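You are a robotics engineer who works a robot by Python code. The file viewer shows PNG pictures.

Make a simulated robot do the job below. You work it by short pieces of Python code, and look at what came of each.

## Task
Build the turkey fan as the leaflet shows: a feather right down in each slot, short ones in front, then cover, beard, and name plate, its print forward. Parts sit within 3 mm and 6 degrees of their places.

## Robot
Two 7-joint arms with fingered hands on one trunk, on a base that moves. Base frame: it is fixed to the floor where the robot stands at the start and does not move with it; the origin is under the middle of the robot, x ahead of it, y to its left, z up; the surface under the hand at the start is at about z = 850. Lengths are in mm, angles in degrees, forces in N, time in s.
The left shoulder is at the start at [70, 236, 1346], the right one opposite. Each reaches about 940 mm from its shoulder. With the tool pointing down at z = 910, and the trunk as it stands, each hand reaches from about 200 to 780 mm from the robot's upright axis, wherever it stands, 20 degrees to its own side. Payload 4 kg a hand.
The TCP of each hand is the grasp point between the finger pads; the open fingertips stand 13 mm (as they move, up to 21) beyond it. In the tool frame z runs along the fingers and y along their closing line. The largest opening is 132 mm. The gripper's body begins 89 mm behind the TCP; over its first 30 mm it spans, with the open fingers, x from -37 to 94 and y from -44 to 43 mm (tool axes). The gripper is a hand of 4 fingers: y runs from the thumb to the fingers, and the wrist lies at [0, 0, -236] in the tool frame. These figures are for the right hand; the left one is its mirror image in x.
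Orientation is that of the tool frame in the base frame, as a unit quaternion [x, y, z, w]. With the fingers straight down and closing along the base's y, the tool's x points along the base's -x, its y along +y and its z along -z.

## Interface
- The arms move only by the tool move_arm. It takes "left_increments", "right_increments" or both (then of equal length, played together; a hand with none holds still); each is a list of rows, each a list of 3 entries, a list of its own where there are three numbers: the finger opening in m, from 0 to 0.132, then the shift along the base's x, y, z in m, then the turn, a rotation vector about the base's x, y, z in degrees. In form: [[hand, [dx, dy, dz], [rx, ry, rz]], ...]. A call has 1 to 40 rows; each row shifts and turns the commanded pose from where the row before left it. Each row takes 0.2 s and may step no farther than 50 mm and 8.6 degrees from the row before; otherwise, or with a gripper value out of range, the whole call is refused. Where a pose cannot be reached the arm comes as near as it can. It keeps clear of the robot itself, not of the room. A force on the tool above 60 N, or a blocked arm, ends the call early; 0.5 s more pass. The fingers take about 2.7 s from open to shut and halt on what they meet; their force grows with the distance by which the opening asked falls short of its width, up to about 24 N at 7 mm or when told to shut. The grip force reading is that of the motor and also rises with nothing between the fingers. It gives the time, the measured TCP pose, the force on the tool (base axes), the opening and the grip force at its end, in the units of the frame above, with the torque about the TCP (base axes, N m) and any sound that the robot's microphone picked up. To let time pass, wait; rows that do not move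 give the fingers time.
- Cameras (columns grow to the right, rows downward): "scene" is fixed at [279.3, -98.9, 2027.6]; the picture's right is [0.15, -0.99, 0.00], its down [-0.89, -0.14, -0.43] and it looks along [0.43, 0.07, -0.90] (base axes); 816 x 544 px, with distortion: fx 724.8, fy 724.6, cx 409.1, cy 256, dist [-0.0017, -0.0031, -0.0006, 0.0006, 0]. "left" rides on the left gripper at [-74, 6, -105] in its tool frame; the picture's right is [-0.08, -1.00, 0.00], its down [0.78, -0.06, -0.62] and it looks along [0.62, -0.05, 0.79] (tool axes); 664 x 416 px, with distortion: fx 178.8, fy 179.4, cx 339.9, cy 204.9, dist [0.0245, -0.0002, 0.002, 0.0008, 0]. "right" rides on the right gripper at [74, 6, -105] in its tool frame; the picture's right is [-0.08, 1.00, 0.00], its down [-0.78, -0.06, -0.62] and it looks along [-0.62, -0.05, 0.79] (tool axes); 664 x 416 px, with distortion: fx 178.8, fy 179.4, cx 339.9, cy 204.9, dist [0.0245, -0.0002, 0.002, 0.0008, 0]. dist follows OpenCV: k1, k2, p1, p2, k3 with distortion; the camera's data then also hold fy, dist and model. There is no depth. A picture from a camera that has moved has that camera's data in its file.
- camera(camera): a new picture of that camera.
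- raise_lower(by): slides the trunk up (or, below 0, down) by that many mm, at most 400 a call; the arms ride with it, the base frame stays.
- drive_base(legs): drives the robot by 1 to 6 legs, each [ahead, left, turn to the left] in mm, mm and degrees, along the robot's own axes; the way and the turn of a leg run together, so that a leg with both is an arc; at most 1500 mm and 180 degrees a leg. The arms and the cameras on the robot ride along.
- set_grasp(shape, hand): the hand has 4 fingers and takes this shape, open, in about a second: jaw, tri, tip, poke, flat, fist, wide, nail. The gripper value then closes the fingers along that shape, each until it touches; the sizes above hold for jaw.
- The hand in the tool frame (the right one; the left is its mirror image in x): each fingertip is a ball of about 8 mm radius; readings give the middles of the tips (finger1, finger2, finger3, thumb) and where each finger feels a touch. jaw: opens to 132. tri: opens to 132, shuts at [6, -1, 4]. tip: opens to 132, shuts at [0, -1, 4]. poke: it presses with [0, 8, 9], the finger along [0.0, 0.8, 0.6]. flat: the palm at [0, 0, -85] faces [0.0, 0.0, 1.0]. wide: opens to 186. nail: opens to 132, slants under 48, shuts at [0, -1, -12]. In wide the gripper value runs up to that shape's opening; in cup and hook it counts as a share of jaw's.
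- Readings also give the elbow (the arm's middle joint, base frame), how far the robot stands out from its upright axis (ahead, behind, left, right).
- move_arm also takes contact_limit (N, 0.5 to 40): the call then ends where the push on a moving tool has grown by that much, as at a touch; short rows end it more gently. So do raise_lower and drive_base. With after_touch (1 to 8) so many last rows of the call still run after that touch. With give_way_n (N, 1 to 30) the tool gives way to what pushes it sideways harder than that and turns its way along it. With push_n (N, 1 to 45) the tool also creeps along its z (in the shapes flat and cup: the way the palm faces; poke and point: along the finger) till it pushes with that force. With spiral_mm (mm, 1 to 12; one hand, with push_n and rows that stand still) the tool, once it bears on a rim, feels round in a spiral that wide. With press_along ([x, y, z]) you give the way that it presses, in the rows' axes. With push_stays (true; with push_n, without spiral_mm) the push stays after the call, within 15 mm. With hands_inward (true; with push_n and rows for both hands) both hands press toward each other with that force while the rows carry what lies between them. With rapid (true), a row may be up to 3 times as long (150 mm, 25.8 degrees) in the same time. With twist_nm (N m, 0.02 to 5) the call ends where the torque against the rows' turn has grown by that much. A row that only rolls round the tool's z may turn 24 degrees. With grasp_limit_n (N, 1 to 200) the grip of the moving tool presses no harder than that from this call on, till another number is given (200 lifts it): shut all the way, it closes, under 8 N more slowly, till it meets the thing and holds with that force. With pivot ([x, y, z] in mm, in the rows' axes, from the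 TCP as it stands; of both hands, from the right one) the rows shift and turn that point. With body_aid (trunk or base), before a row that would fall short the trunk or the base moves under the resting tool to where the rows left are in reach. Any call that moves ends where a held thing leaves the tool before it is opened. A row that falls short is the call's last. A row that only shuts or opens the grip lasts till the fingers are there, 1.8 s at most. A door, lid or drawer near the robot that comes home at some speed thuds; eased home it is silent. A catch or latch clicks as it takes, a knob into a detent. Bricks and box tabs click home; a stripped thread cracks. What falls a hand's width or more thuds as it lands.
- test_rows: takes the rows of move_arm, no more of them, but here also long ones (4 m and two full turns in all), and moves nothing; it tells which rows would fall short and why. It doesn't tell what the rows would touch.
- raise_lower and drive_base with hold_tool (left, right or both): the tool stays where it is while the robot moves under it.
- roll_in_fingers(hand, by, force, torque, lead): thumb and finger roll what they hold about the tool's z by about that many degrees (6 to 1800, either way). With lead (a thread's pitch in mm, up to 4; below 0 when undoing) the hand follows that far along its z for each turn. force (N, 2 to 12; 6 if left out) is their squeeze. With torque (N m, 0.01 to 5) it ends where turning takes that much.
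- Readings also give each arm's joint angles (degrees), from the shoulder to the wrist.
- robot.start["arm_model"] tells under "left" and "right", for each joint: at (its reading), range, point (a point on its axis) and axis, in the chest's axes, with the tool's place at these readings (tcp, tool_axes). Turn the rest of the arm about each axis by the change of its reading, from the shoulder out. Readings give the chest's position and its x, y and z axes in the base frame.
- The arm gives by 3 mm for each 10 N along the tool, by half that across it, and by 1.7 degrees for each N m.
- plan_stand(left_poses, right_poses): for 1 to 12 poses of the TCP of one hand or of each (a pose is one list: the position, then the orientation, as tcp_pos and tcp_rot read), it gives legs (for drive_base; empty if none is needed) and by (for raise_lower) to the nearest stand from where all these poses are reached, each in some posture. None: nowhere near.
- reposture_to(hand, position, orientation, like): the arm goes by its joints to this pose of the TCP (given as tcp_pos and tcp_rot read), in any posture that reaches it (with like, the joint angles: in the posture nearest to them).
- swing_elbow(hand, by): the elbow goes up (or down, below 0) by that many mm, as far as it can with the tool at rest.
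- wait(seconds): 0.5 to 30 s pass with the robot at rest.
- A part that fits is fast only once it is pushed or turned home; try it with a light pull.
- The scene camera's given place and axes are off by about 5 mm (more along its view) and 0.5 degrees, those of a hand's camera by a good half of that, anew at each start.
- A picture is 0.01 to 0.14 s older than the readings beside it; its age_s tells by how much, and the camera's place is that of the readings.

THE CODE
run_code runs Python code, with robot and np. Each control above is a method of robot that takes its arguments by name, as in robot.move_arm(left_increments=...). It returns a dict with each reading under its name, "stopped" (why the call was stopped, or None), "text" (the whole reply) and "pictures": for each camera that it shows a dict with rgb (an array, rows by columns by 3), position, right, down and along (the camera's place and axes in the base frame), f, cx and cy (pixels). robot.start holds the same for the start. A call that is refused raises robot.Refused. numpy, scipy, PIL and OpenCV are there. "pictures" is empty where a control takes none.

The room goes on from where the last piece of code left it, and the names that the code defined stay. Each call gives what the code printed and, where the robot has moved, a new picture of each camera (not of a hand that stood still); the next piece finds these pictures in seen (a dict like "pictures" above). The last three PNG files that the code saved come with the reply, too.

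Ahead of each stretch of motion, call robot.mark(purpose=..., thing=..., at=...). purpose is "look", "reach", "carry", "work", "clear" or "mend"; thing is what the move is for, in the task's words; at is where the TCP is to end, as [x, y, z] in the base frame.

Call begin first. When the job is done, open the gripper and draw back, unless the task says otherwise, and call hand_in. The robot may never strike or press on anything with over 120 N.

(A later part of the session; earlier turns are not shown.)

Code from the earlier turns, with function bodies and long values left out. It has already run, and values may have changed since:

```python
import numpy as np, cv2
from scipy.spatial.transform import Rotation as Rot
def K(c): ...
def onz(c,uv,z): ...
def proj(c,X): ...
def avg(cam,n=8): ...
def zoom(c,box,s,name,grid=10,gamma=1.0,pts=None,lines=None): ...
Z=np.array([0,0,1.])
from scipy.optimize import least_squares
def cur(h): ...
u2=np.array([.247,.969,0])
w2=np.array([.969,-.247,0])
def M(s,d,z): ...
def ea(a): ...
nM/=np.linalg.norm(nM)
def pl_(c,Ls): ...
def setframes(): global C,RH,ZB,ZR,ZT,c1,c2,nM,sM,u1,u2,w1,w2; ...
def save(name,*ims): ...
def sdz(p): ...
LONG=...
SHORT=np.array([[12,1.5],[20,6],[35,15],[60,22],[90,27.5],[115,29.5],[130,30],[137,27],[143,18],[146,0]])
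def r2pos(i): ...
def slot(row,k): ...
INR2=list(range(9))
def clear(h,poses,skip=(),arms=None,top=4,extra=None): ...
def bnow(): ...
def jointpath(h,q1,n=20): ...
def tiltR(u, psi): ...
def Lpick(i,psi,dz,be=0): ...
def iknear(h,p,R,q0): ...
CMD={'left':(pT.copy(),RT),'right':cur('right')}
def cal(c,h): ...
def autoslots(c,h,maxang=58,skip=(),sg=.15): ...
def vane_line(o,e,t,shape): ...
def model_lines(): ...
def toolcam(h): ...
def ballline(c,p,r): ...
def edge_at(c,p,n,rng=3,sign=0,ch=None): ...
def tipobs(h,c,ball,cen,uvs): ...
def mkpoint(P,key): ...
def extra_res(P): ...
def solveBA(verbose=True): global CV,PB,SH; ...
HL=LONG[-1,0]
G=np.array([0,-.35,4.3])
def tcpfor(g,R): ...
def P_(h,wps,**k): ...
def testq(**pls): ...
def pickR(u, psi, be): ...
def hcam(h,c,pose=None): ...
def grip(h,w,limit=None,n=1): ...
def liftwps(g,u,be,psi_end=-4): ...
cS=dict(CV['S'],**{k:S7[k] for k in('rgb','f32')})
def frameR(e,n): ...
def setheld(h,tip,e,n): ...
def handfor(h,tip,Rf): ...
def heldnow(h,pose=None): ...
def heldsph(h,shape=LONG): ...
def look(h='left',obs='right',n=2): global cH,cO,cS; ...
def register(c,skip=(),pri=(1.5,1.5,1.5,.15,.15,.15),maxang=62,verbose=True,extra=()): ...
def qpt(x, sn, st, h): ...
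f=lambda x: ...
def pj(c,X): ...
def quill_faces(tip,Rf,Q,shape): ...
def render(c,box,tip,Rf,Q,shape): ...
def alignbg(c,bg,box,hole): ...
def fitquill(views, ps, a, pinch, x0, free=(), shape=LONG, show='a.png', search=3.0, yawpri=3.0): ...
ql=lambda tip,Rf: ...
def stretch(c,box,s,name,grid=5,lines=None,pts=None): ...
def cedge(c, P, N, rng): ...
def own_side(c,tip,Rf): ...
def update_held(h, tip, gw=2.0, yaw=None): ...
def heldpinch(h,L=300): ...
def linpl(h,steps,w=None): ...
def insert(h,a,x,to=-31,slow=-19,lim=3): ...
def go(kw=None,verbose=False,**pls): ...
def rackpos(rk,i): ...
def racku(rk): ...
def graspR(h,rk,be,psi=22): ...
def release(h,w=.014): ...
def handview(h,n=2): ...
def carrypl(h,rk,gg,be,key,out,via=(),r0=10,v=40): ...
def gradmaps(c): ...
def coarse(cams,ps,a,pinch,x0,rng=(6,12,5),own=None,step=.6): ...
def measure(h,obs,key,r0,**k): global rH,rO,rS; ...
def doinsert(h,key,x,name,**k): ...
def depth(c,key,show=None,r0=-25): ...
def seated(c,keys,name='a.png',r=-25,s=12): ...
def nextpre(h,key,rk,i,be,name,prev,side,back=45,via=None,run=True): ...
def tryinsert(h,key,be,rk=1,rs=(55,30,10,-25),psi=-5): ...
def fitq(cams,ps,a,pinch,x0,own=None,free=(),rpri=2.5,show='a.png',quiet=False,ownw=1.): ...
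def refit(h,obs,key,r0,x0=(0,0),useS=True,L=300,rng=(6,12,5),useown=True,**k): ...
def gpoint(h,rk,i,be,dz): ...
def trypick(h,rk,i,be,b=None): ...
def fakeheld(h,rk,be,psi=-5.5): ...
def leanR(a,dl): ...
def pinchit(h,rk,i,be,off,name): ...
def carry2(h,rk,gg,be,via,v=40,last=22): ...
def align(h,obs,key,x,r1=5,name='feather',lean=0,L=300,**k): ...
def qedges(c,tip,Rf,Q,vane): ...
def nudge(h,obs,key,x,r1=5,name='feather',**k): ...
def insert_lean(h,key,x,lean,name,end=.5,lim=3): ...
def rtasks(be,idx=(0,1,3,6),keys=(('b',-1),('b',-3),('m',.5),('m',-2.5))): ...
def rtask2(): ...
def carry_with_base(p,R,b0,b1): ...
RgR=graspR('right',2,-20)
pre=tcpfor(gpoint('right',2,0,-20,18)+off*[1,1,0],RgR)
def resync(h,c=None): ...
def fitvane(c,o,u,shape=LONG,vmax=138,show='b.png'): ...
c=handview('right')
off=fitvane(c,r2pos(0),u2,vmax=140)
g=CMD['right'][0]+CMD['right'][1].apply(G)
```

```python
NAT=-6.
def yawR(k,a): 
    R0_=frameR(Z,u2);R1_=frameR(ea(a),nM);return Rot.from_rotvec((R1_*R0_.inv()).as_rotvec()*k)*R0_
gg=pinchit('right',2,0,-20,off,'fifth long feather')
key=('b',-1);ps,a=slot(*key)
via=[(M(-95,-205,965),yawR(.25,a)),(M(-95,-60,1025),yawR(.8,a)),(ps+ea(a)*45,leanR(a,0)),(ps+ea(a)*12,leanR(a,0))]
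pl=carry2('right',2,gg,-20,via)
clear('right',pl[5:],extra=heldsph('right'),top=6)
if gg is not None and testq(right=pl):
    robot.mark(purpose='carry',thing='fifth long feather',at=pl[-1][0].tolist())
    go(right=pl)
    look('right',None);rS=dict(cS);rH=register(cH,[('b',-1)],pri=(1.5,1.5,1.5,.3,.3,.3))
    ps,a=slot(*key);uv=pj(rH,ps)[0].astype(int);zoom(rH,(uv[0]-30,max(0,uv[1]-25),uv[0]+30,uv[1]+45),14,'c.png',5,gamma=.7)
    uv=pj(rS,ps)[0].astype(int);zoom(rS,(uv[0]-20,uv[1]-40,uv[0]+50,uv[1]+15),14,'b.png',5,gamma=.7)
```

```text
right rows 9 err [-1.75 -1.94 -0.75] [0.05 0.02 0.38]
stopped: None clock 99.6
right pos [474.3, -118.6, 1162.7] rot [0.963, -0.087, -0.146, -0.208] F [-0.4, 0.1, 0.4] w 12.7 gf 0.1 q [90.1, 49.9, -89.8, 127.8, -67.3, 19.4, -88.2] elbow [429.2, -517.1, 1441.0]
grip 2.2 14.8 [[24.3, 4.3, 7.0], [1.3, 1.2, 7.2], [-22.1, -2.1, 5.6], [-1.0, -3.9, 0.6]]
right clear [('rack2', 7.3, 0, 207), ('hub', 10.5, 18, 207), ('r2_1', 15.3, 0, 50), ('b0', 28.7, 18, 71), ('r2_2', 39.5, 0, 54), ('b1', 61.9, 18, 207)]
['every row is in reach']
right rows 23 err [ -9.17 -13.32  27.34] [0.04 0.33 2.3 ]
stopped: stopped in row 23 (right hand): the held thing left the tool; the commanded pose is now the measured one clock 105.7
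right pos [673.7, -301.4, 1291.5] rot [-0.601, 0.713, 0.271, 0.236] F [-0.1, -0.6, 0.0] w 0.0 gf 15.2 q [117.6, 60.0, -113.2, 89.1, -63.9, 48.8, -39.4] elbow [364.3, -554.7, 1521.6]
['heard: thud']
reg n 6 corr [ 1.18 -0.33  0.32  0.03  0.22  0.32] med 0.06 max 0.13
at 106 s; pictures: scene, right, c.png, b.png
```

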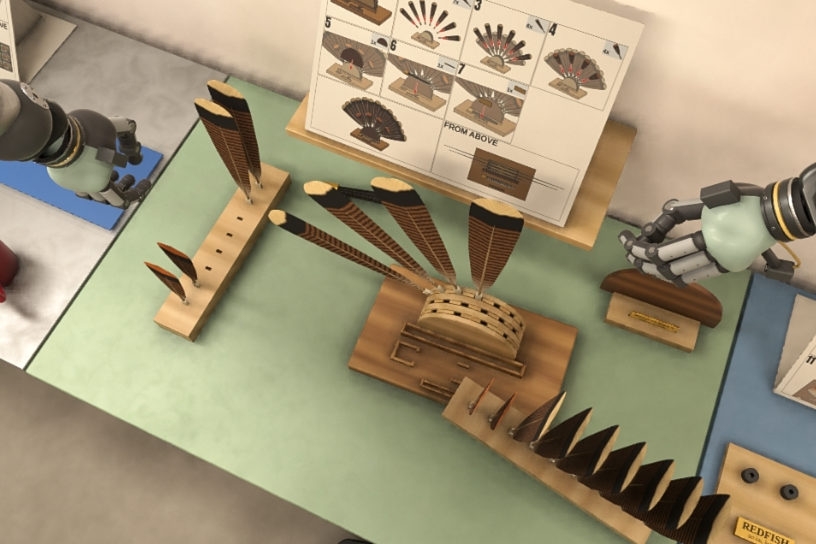

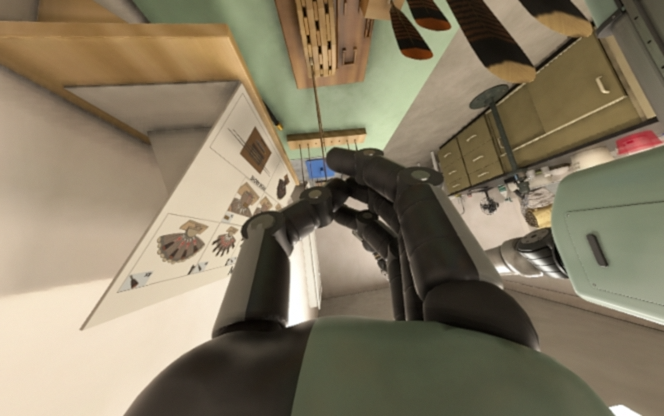

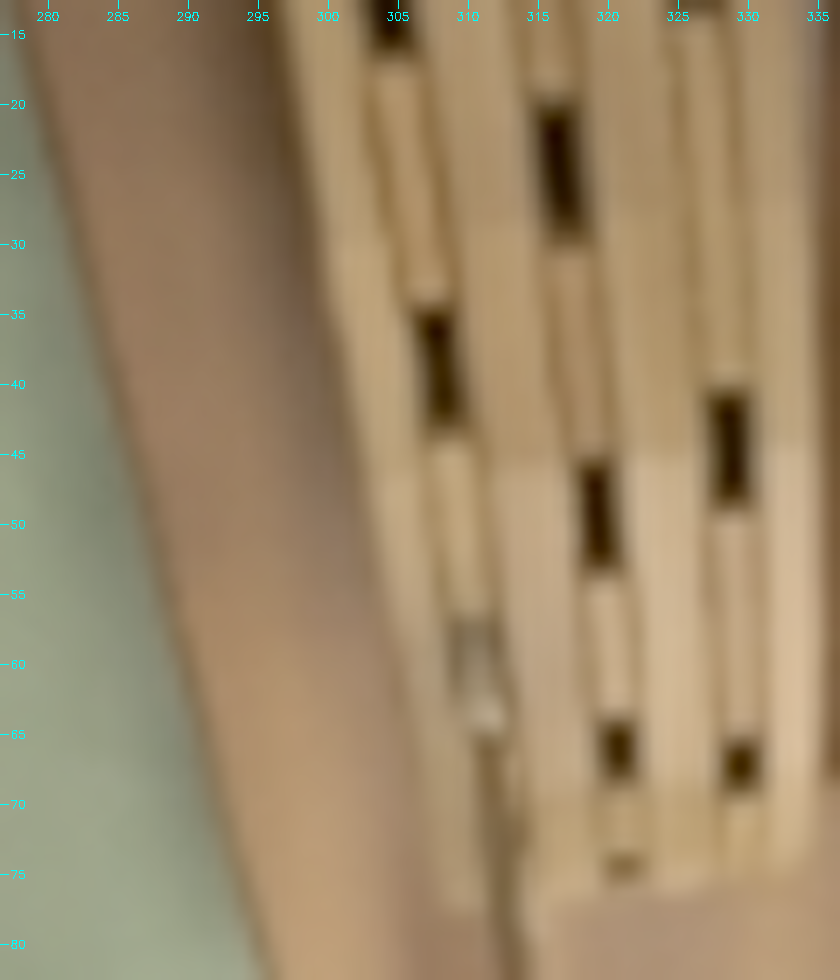

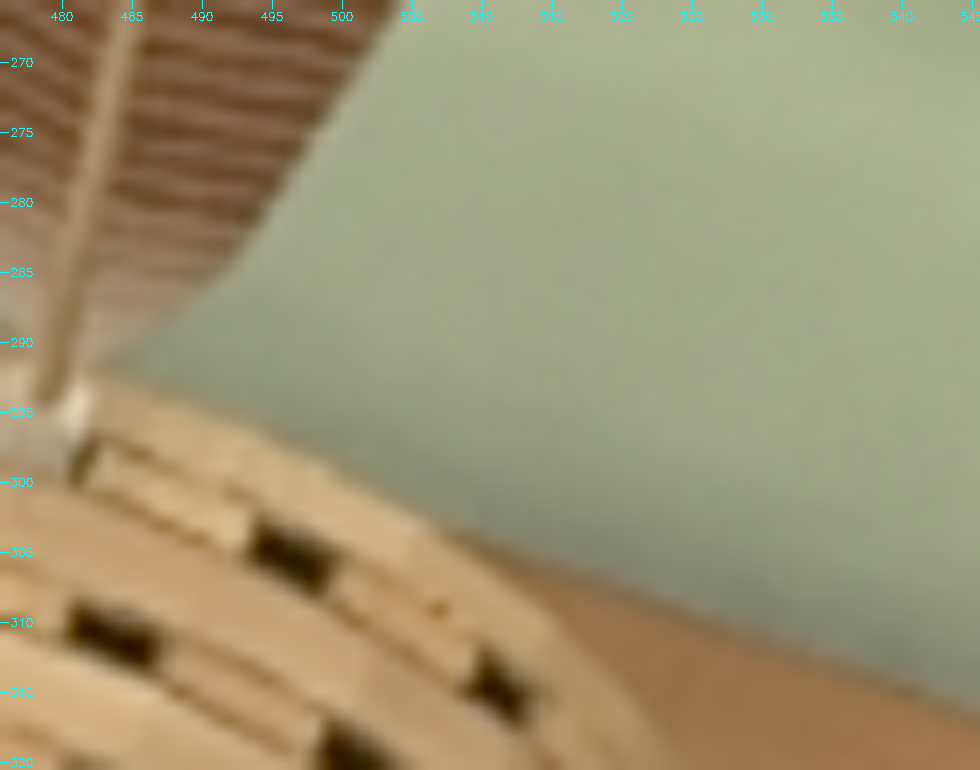

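```python
import inspect
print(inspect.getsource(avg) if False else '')
cS=avg('scene',6)
print(cS.keys())
save(cS['rgb'],'s_now.png') if False else None
from PIL import Image
Image.fromarray(cS['rgb']).resize((1632,1088),Image.LANCZOS).save('s_now.png')
cR=avg('right',4); cL=avg('left',4)
Image.fromarray(cR['rgb']).resize((1328,832),Image.LANCZOS).save('r_now.png')
Image.fromarray(cL['rgb']).resize((1328,832),Image.LANCZOS).save('l_now.png')
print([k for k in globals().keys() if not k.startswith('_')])
```

```text
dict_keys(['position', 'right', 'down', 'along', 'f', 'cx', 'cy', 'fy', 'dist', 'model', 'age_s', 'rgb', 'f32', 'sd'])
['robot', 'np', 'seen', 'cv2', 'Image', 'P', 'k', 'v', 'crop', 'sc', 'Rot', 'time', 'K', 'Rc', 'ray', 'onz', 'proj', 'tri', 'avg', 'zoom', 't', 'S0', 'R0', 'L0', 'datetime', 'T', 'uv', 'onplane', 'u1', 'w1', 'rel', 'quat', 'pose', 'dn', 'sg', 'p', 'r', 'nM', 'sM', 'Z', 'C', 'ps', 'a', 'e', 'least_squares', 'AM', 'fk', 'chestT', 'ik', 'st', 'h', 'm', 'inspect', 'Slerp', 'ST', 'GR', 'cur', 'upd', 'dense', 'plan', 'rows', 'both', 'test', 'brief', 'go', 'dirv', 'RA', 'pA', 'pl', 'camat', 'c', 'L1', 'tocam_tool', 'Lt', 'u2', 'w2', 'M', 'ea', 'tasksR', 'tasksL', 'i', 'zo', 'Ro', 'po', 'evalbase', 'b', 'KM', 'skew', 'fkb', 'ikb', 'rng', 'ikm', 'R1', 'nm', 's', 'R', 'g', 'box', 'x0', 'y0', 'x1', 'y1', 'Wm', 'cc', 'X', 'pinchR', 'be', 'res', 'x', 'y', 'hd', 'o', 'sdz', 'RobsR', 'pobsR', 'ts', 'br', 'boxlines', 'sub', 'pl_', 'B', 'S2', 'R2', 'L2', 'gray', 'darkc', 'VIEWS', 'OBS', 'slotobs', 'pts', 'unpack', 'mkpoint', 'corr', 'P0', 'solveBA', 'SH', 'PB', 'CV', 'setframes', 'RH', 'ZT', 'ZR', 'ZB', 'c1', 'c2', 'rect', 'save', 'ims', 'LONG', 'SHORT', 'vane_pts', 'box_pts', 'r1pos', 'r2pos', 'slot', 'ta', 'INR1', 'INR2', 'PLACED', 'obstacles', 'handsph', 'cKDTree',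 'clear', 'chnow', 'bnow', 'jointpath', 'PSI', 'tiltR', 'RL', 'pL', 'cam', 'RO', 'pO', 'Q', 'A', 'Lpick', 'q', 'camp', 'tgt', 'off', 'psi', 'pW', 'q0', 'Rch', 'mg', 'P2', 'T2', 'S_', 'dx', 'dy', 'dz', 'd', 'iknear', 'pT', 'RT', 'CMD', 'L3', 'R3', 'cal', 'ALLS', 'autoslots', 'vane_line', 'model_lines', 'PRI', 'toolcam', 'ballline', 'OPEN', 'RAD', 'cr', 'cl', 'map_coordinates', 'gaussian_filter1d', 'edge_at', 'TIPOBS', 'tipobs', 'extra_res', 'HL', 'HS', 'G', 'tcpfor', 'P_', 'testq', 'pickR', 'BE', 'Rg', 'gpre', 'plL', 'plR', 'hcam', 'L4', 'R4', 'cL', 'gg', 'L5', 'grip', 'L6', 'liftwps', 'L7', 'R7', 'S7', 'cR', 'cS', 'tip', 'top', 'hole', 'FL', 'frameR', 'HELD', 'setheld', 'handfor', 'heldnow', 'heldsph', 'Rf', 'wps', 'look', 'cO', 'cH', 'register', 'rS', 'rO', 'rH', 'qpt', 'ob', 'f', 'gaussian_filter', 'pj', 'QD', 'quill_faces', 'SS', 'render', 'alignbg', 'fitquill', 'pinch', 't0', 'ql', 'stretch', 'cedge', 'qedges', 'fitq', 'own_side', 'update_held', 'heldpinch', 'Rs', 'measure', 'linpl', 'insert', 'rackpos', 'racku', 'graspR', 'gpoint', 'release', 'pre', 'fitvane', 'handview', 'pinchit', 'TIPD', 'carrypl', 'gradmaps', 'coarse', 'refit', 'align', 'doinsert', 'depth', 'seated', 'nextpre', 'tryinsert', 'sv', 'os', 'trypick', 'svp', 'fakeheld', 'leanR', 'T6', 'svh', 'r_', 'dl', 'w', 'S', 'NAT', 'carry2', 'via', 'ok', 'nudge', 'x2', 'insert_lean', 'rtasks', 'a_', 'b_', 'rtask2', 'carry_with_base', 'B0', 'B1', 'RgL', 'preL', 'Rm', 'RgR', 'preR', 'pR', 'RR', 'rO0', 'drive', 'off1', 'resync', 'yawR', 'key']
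at 107 s; pictures: s_now.png, r_now.png, l_now.png
```

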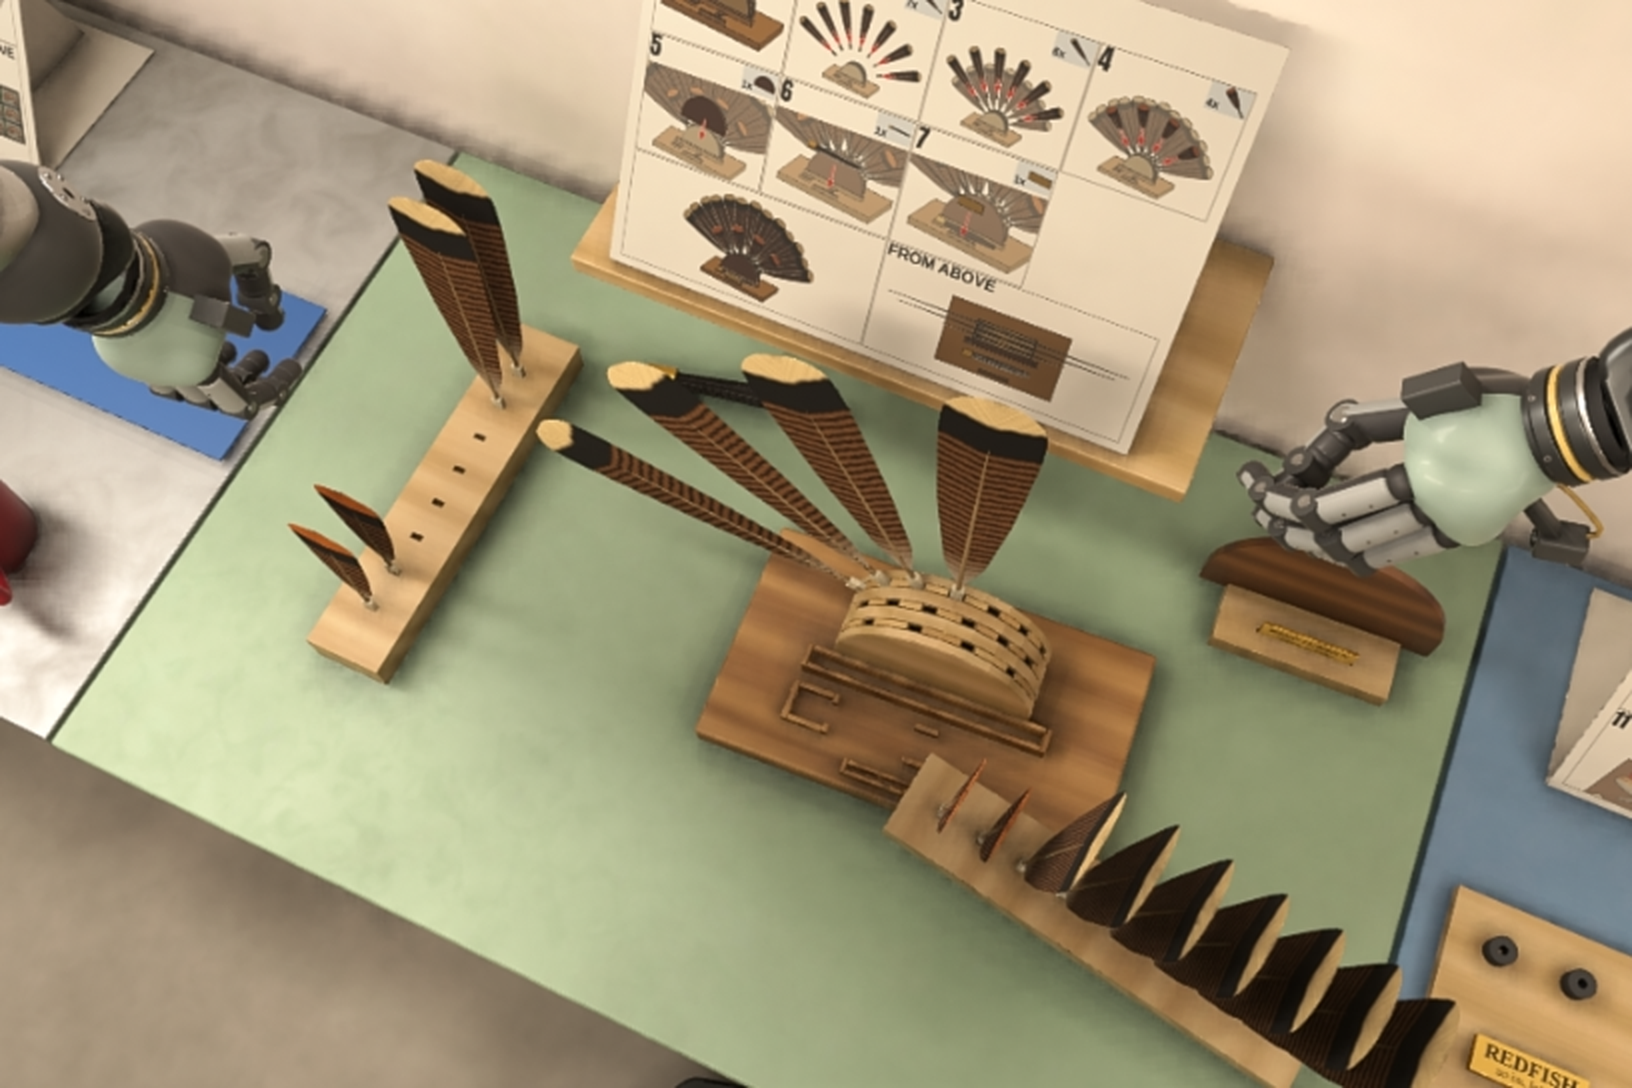

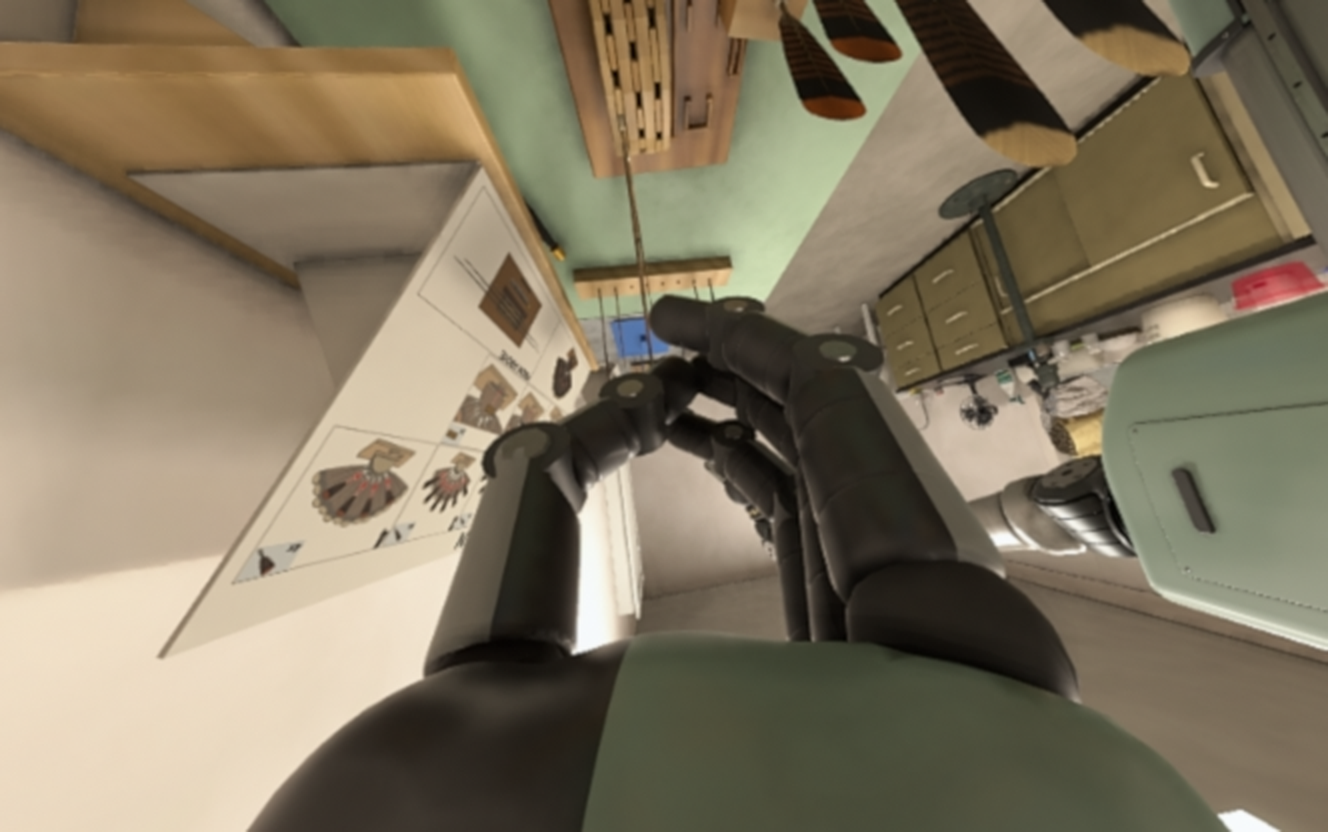

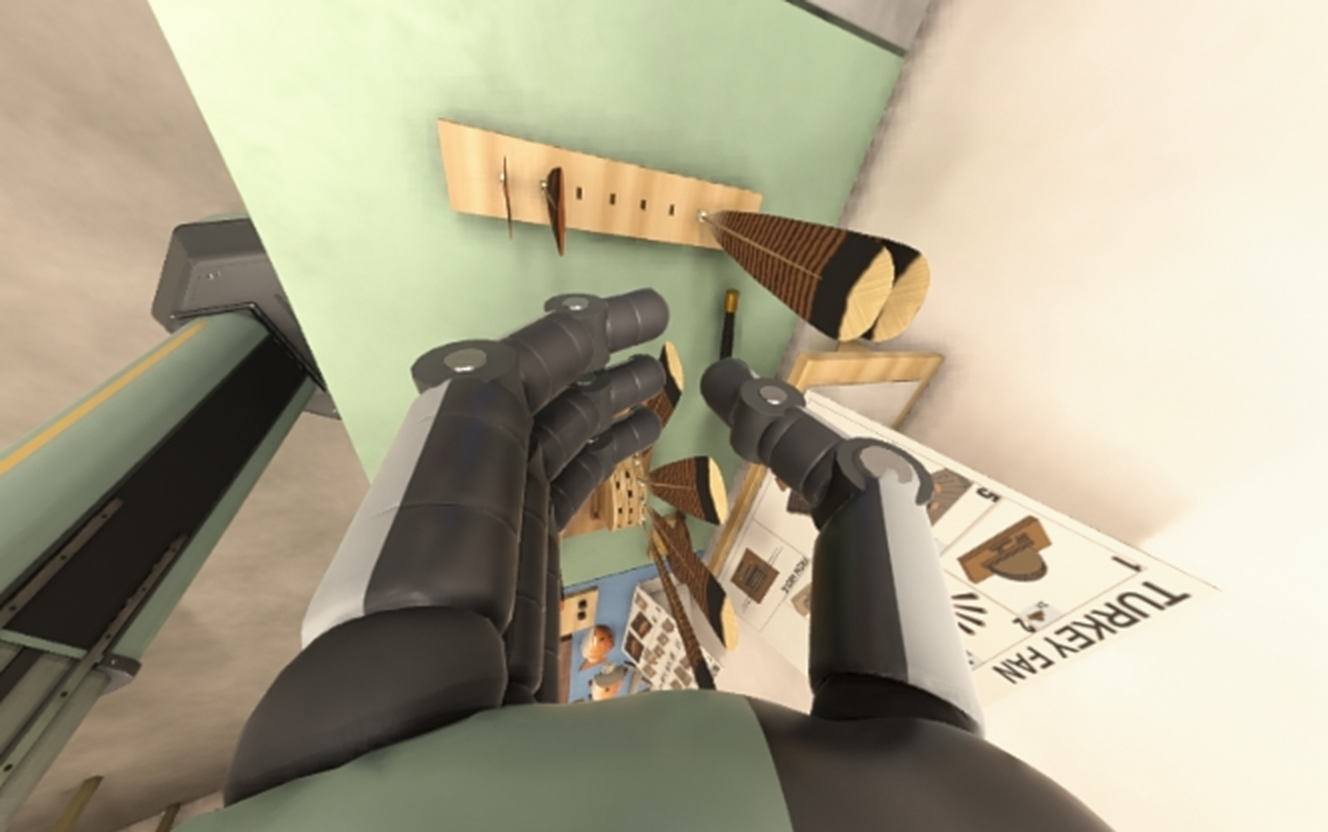

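```python
S8=cS;R8=cR;L8=cL
zoom(cS,(400,350,600,500),6,'z1.png')
zoom(cS,(560,420,780,544),6,'z2.png')
zoom(cR,(300,0,520,100),6,'z3.png')
```

```text
crop (img, box, s, name)
K (c)
Rc (c)
ray (c, uv)
onz (c, uv, z)
proj (c, X)
tri (obs)
avg (cam, n=8)
zoom (c, box, s, name, grid=10, gamma=1.0, pts=None, lines=None)
T (name, *obs)
onplane (c, uv, p0, n)
rel (p0, uvs)
quat (x=None, y=None, z=None)
pose (p, R)
fk (hand, q)
chestT (x, y, h, z)
ik (hand, p, R, ch, q0=None, wq=0.001)
cur (h)
upd (r)
dense (wps, blend)
plan (h, wps, v=40, w=7, blend=60, n=None, start=None, acc=3)
rows (pl)
both (pls)
test (**pls)
brief (r, hs)
dirv (az, el)
camat (h, p, R)
tocam_tool (c, h)
M (s, d, z)
ea (a)
evalbase (b, v=True, ns=16)
skew (a)
fkb (h, Q)
ikb (h, pl, Rl, Q, it=60)
ikm (h, tasks, b, ns=12, br=None)
pinchR (a, beta=0)
sdz (p)
boxlines (x0, x1, y0, y1, z0, z1)
sub (L, n=12)
pl_ (c, Ls)
gray (c)
darkc (c, uv, r=4, it=4)
slotobs (vn, d, r=4, sg=0.15)
pts (key, sg=0.5, **kw)
unpack (x)
mkpoint (P, key)
corr (c, m, dv=None)
solveBA (verbose=True)
setframes ()
rect (c, o, ex, ey, xr, yr, s=3, gamma=0.7, grid=10)
save (name, *ims)
vane_pts (o, e, t, shape, step=8)
box_pts (o, ex, ey, ez, r, step=15)
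r1pos (i)
r2pos (i)
slot (row, k)
ta (a)
obstacles ()
handsph (h, w=0.016)
clear (h, poses, skip=(), arms=None, top=4, extra=None)
chnow ()
bnow ()
jointpath (h, q1, n=20)
tiltR (u, psi)
Lpick (i, psi, dz, be=0)
iknear (h, p, R, q0)
cal (c, h)
autoslots (c, h, maxang=58, skip=(), sg=0.15)
vane_line (o, e, t, shape)
model_lines ()
toolcam (h)
ballline (c, p, r)
edge_at (c, p, n, rng=3, sign=0, ch=None)
tipobs (h, c, ball, cen, uvs)
_mk (P, key)
extra_res (P)
tcpfor (g, R)
P_ (h, wps, **k)
testq (**pls)
pickR (u, psi, be)
hcam (h, c, pose=None)
grip (h, w, limit=None, n=1)
liftwps (g, u, be, psi_end=-4)
frameR (e, n)
setheld (h, tip, e, n)
handfor (h, tip, Rf)
heldnow (h, pose=None)
heldsph (h, shape=array([[ 12. ,   1.5],
       [ 20. ,   4. ],
       [ 40. ,  12. ],
       [ 60. ,  16. ],
       [ 80. ,  19. ],
       [100. ,  22. ],
       [132.5,  25.5],
       [162.5,  28.5],
       [202.5,  31.5],
       [232.5,  33.5],
       [262.5,  34.3],
       [272.5,  34. ],
       [277.5,  32.5],
       [285.5,  28. ],
       [291.5,  20. ],
       [295.5,  10. ],
       [296.5,   0. ]]))
look (h='left', obs='right', n=2)
register (c, skip=(), pri=(1.5, 1.5, 1.5, 0.15, 0.15, 0.15), maxang=62, verbose=True, extra=())
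qpt (x, sn, st, h)
f (x)
pj (c, X)
quill_faces (tip, Rf, Q, shape)
render (c, box, tip, Rf, Q, shape)
alignbg (c, bg, box, hole)
fitquill (views, ps, a, pinch, x0, free=(), shape=array([[ 12. ,   1.5],
       [ 20. ,   4. ],
       [ 40. ,  12. ],
       [ 60. ,  16. ],
       [ 80. ,  19. ],
       [100. ,  22. ],
       [132.5,  25.5],
       [162.5,  28.5],
       [202.5,  31.5],
       [232.5,  33.5],
       [262.5,  34.3],
       [272.5,  34. ],
       [277.5,  32.5],
       [285.5,  28. ],
       [291.5,  20. ],
       [295.5,  10. ],
       [296.5,   0. ]]), show='a.png', search=3.0, yawpri=3.0)
ql (tip, Rf)
stretch (c, box, s, name, grid=5, lines=None, pts=None)
cedge (c, P, N, rng)
qedges (c, tip, Rf, Q, vane)
fitq (cams, ps, a, pinch, x0, own=None, free=(), rpri=2.5, show='a.png', quiet=False, ownw=1.0)
own_side (c, tip, Rf)
update_held (h, tip, gw=2.0, yaw=None)
heldpinch (h, L=300)
measure (h, obs, key, r0, **k)
linpl (h, steps, w=None)
insert (h, a, x, to=-31, slow=-19, lim=3)
rackpos (rk, i)
racku (rk)
graspR (h, rk, be, psi=22)
gpoint (h, rk, i, be, dz)
release (h, w=0.014)
fitvane (c, o, u, shape=array([[ 12. ,   1.5],
       [ 20. ,   4. ],
       [ 40. ,  12. ],
       [ 60. ,  16. ],
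       [ 80. ,  19. ],
       [100. ,  22. ],
       [132.5,  25.5],
       [162.5,  28.5],
       [202.5,  31.5],
       [232.5,  33.5],
       [262.5,  34.3],
       [272.5,  34. ],
       [277.5,  32.5],
       [285.5,  28. ],
       [291.5,  20. ],
       [295.5,  10. ],
       [296.5,   0. ]]), vmax=138, show='b.png')
handview (h, n=2)
pinchit (h, rk, i, be, off, name)
carrypl (h, rk, gg, be, key, out, via=(), r0=10, v=40)
gradmaps (c)
coarse (cams, ps, a, pinch, x0, rng=(6, 12, 5), own=None, step=0.6)
refit (h, obs, key, r0, x0=(0, 0), useS=True, L=300, rng=(6, 12, 5), useown=True, **k)
align (h, obs, key, x, r1=5, name='feather', lean=0, L=300, **k)
doinsert (h, key, x, name, **k)
depth (c, key, show=None, r0=-25)
seated (c, keys, name='a.png', r=-25, s=12)
nextpre (h, key, rk, i, be, name, prev, side, back=45, via=None, run=True)
tryinsert (h, key, be, rk=1, rs=(55, 30, 10, -25), psi=-5)
trypick (h, rk, i, be, b=None)
fakeheld (h, rk, be, psi=-5.5)
leanR (a, dl)
carry2 (h, rk, gg, be, via, v=40, last=22)
nudge (h, obs, key, x, r1=5, name='feather', **k)
insert_lean (h, key, x, lean, name, end=0.5, lim=3)
rtasks (be, idx=(0, 1, 3, 6), keys=(('b', -1), ('b', -3), ('m', 0.5), ('m', -2.5)))
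rtask2 ()
carry_with_base (p, R, b0, b1)
drive (B1, **k)
resync (h, c=None)
_fv (c, o, u, shape=array([[ 12. ,   1.5],
       [ 20. ,   4. ],
       [ 40. ,  12. ],
       [ 60. ,  16. ],
       [ 80. ,  19. ],
       [100. ,  22. ],
       [132.5,  25.5],
       [162.5,  28.5],
       [202.5,  31.5],
       [232.5,  33.5],
       [262.5,  34.3],
       [272.5,  34. ],
       [277.5,  32.5],
       [285.5,  28. ],
       [291.5,  20. ],
       [295.5,  10. ],
       [296.5,   0. ]]), vmax=138, show='b.png', top=None)
yawR (k, a)
at 107 s; pictures: z1.png, z2.png, z3.png
```

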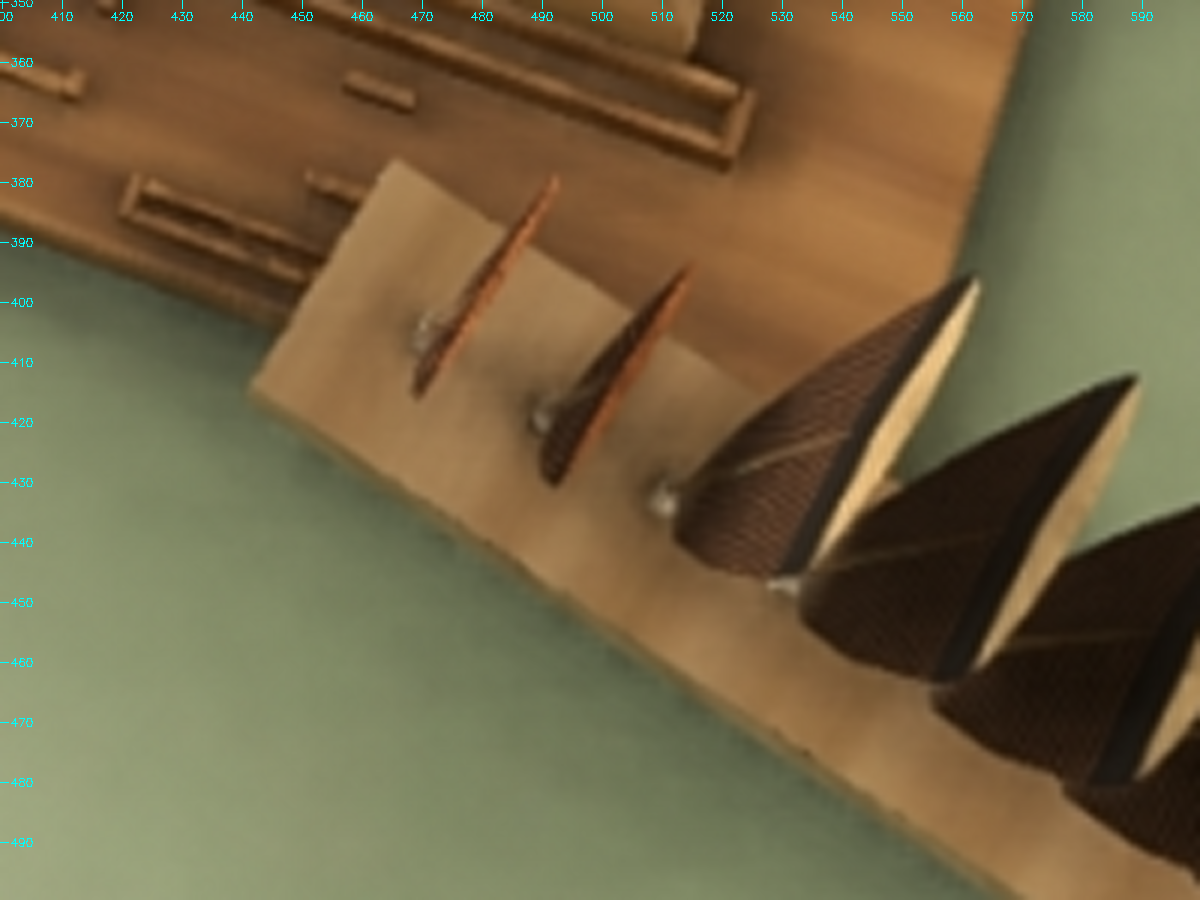

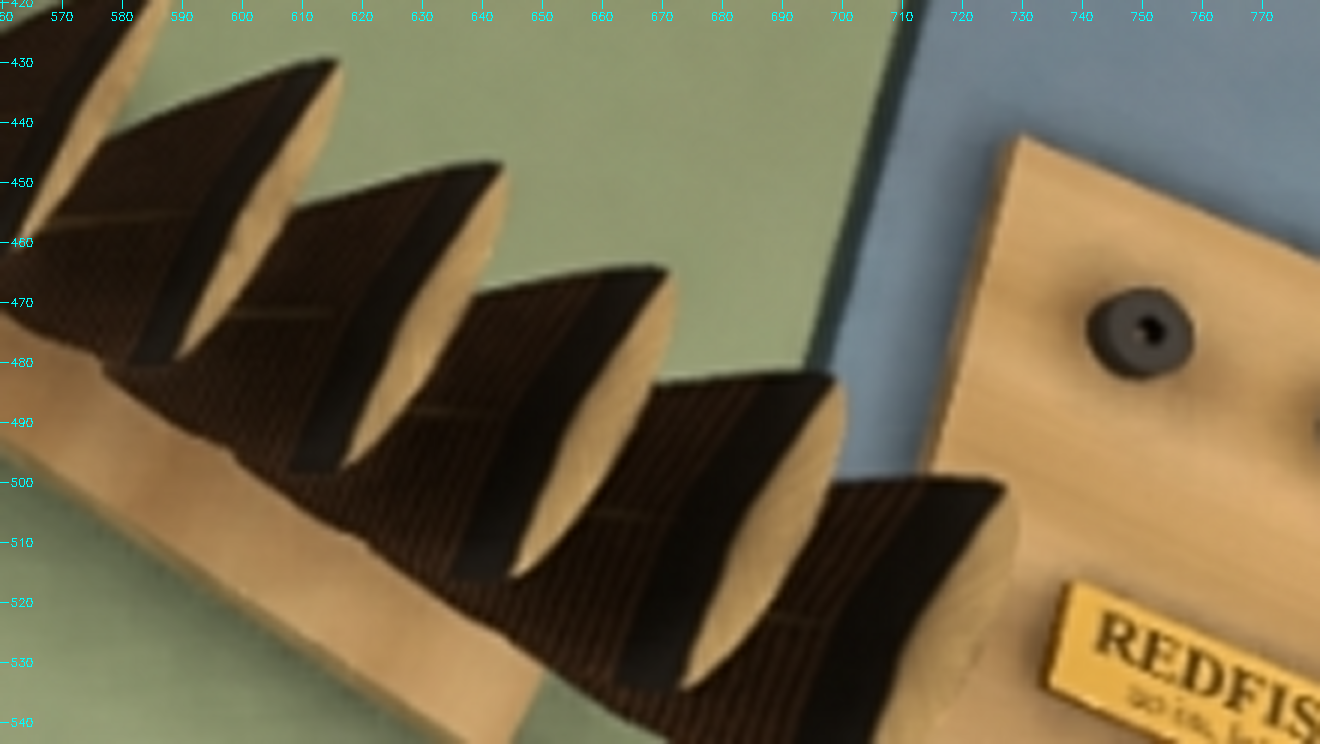

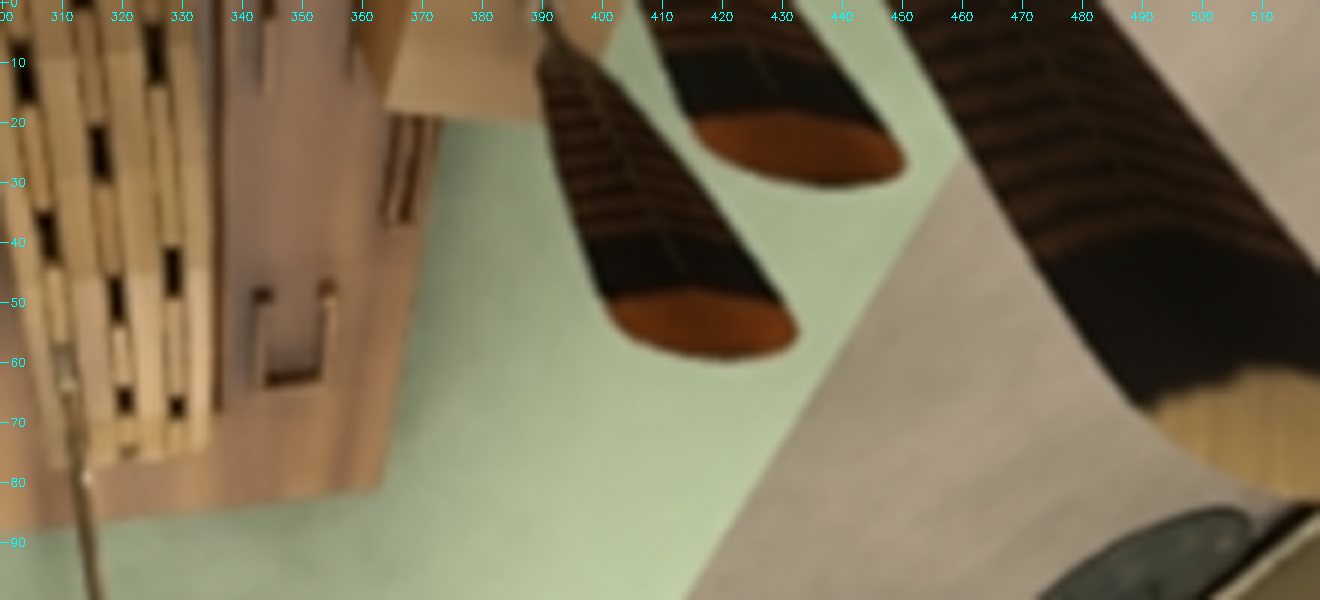

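```python
if 0 not in INR2: INR2.append(0)
INR2.sort()
C2O,U2O,W2O=c2.copy(),u2.copy(),w2.copy()
print(c2,u2,w2,[mkpoint(PB,k) for k in ['r2FL','r2FR','r2BR','r2BL']])
resync('right',cR); 
s8=dict(CV['S'],rgb=S8['rgb'],f32=S8['f32']); r8=register(cal(R8,'right'))
def rackT(x):
    R=Rot.from_euler('ZYX',x[3:6],degrees=True)  # yaw, pitch, roll; local x=u (to the short end), y=left of it
    return np.array(x[:3]),R
def rpt(x,l):
    p,R=rackT(x);return p+R.apply(l)
# local y = Z x u  -> points to -x (robot side) 
obs=[(s8,(175,35,0),(441.5,414.3)),(s8,(175,-35,0),(465.6,376)),(s8,(-175,35,0),(644,545)),(r8,(175,-35,0),(364.3,17.6)),
 (s8,(144,0,6),(470.3,405.5)),(s8,(108,0,6),(490,419.8)),(s8,(72,0,6),(510.3,433.3))]
def f(x): return np.concatenate([proj(c,rpt(x,l))-uv for c,l,uv in obs]+[[x[5]/3]])
s=least_squares(f,[500,-330,900,70,0,0]);xr=s.x;print(xr,s.fun.round(1))
def racklines(x,idx=range(9)):
    p,R=rackT(x);L=[]
    for z in(0,-32):L.append(rpt(x,[(175,35,z),(175,-35,z),(-175,-35,z),(-175,35,z),(175,35,z)]))
    for i in idx:L.append(vane_line(rpt(x,(-144+36*i,0,0)),R.apply(Z),R.apply([0,1,0]),SHORT if i>6 else LONG))
    return L
zoom(s8,(420,350,760,544),4,'z1.png',lines=pl_(s8,racklines(xr)))
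zoom(r8,(330,0,664,120),4,'z2.png',lines=pl_(r8,racklines(xr)))
for l in[(175,35,-32),(175,-35,-32),(-175,35,-32),(-175,-35,-32)]: print(l,rpt(xr,l),sdz(rpt(xr,l)))
```

```text
[506.11  30.54 883.71] [0.25 0.97 0.  ] [-0.97  0.25  0.  ] [array([516.5 , 208.88, 883.71]), array([ 428.01, -130.13,  883.71]), array([ 495.73, -147.8 ,  883.71]), array([584.21, 191.2 , 883.71])]
tcp by camera reading [ 674.37 -301.5  1289.91] by arm [ 673.7 -301.4 1291.5]
reg n 7 corr [ 0.5   0.93 -0.07 -0.07  0.06  0.01] med 0.06 max 0.41
[ 502.67 -281.75  904.99   67.07   -6.09   -1.49] [-0.2  0.7 -1.2  1.1 -0.4  0.6 -1.   0.5  0.4  0.6  0.8 -0.8  0.8 -1.3 -0.5]
(175, 35, -32) [ 540.36 -104.96  890.84] [  -3.97 -177.42  890.84]
(175, -35, -32) [ 604.74 -132.4   892.66] [ -17.41 -108.74  892.66]
(-175, 35, -32) [ 404.78 -425.49  853.7 ] [-345.69 -243.34  853.7 ]
(-175, -35, -32) [ 469.15 -452.93  855.52] [-359.14 -174.67  855.52]
at 107 s; pictures: z1.png, z2.png
```

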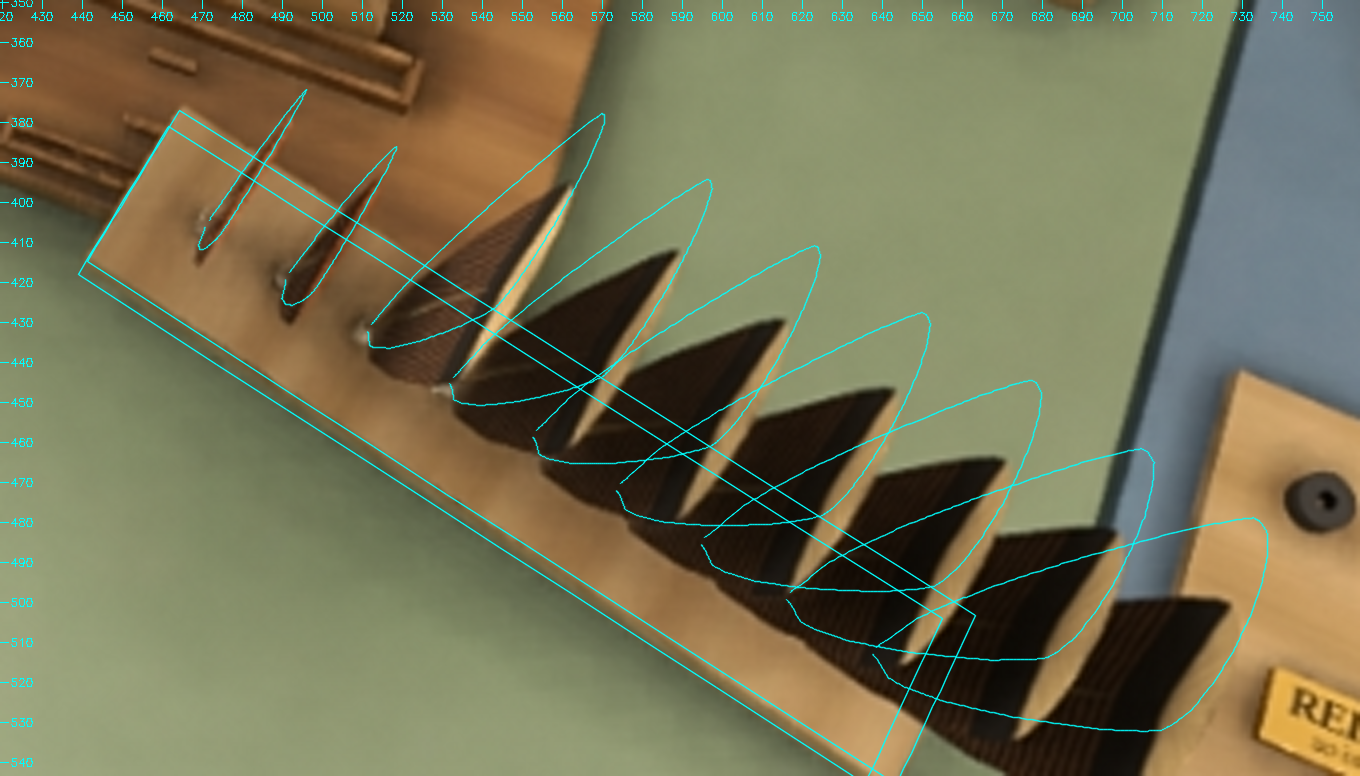

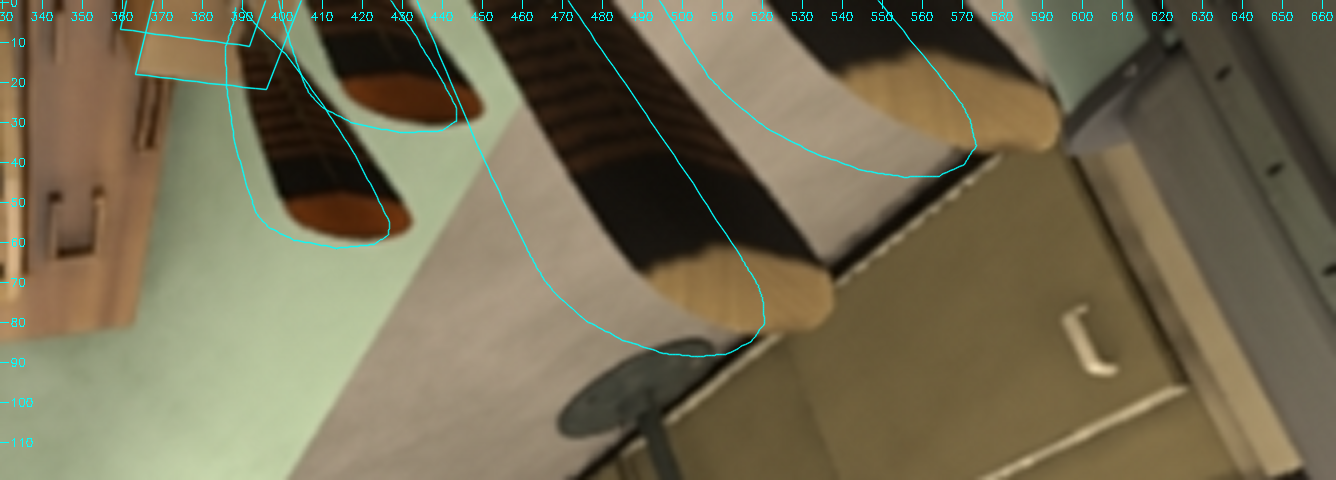

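```python
obs2=obs+[(r8,(72,0,296.5),(519,81.5)),(r8,(144,0,154),(421,59)),(r8,(108,0,154),(438,30.5)),
 (s8,(72,-34,268),(561.5,395.5)),(s8,(36,-34,268),(588,412)),(s8,(0,-34,268),(615,429.5)),(s8,(-36,-34,268),(642,446.7)),(s8,(-72,-34,268),(669.5,464)),(s8,(-108,-34,268),(697,481.7)),(s8,(-144,-34,268),(725,499.5)),
 (s8,(-108,34,268),(669,534.5)),(s8,(-72,34,268),(642,516)),(s8,(-36,34,268),(614,498))]
def f(x): return np.concatenate([(proj(c,rpt(x,l))-uv)*(1 if l[2]<20 else .5) for c,l,uv in obs2])
s=least_squares(f,xr);xr=s.x;print(xr,s.fun.round(1))
zoom(s8,(420,350,760,544),4,'z1.png',lines=pl_(s8,racklines(xr)))
zoom(r8,(330,0,664,120),4,'z2.png',lines=pl_(r8,racklines(xr)))
for l in[(175,35,-32),(175,-35,-32),(-175,35,-32),(-175,-35,-32)]: print(l,rpt(xr,l),sdz(rpt(xr,l)))
print(onz(s8,(25,371),ZT),onz(s8,(362,544),ZT),onz(s8,(695,485),ZT),onz(s8,(752,272),ZT),onz(s8,(731,442.5),ZT+15),onz(s8,(715,495),ZT+15))
```

```text
[ 503.33 -282.35  901.2    66.96   -6.37   -6.53] [ 0.2  0.8 -0.4  0.8 -1.8  0.5 -1.3 -0.1  0.7  0.9  1.  -0.5  0.8 -1.   2.5  0.9 -0.3  0.1 -0.5 -0.1 -0.1  0.1 -0.2  0.2 -0.4 -0.2 -0.4 -0.3 -0.5 -0.4 -0.5
 -0.6 -0.6 -0.7  0.4 -0.6 -0.1 -0.4  0.1 -0.3]
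(175, 35, -32) [ 544.31 -106.47  885.06] [  -4.62 -173.24  885.06]
(175, -35, -32) [ 607.96 -134.51  892.97] [ -18.8  -105.15  892.97]
(-175, 35, -32) [ 408.16 -426.56  846.24] [-346.03 -239.82  846.24]
(-175, -35, -32) [ 471.81 -454.59  854.15] [-360.21 -171.73  854.15]
[518.29 594.93 851.06] [341.57 -16.39 851.06] [ 508.7  -515.49  851.06] [ 896.01 -619.17  851.06] [ 580.52 -567.13  866.06] [ 495.48 -540.46  866.06]
at 107 s; pictures: z1.png, z2.png
```

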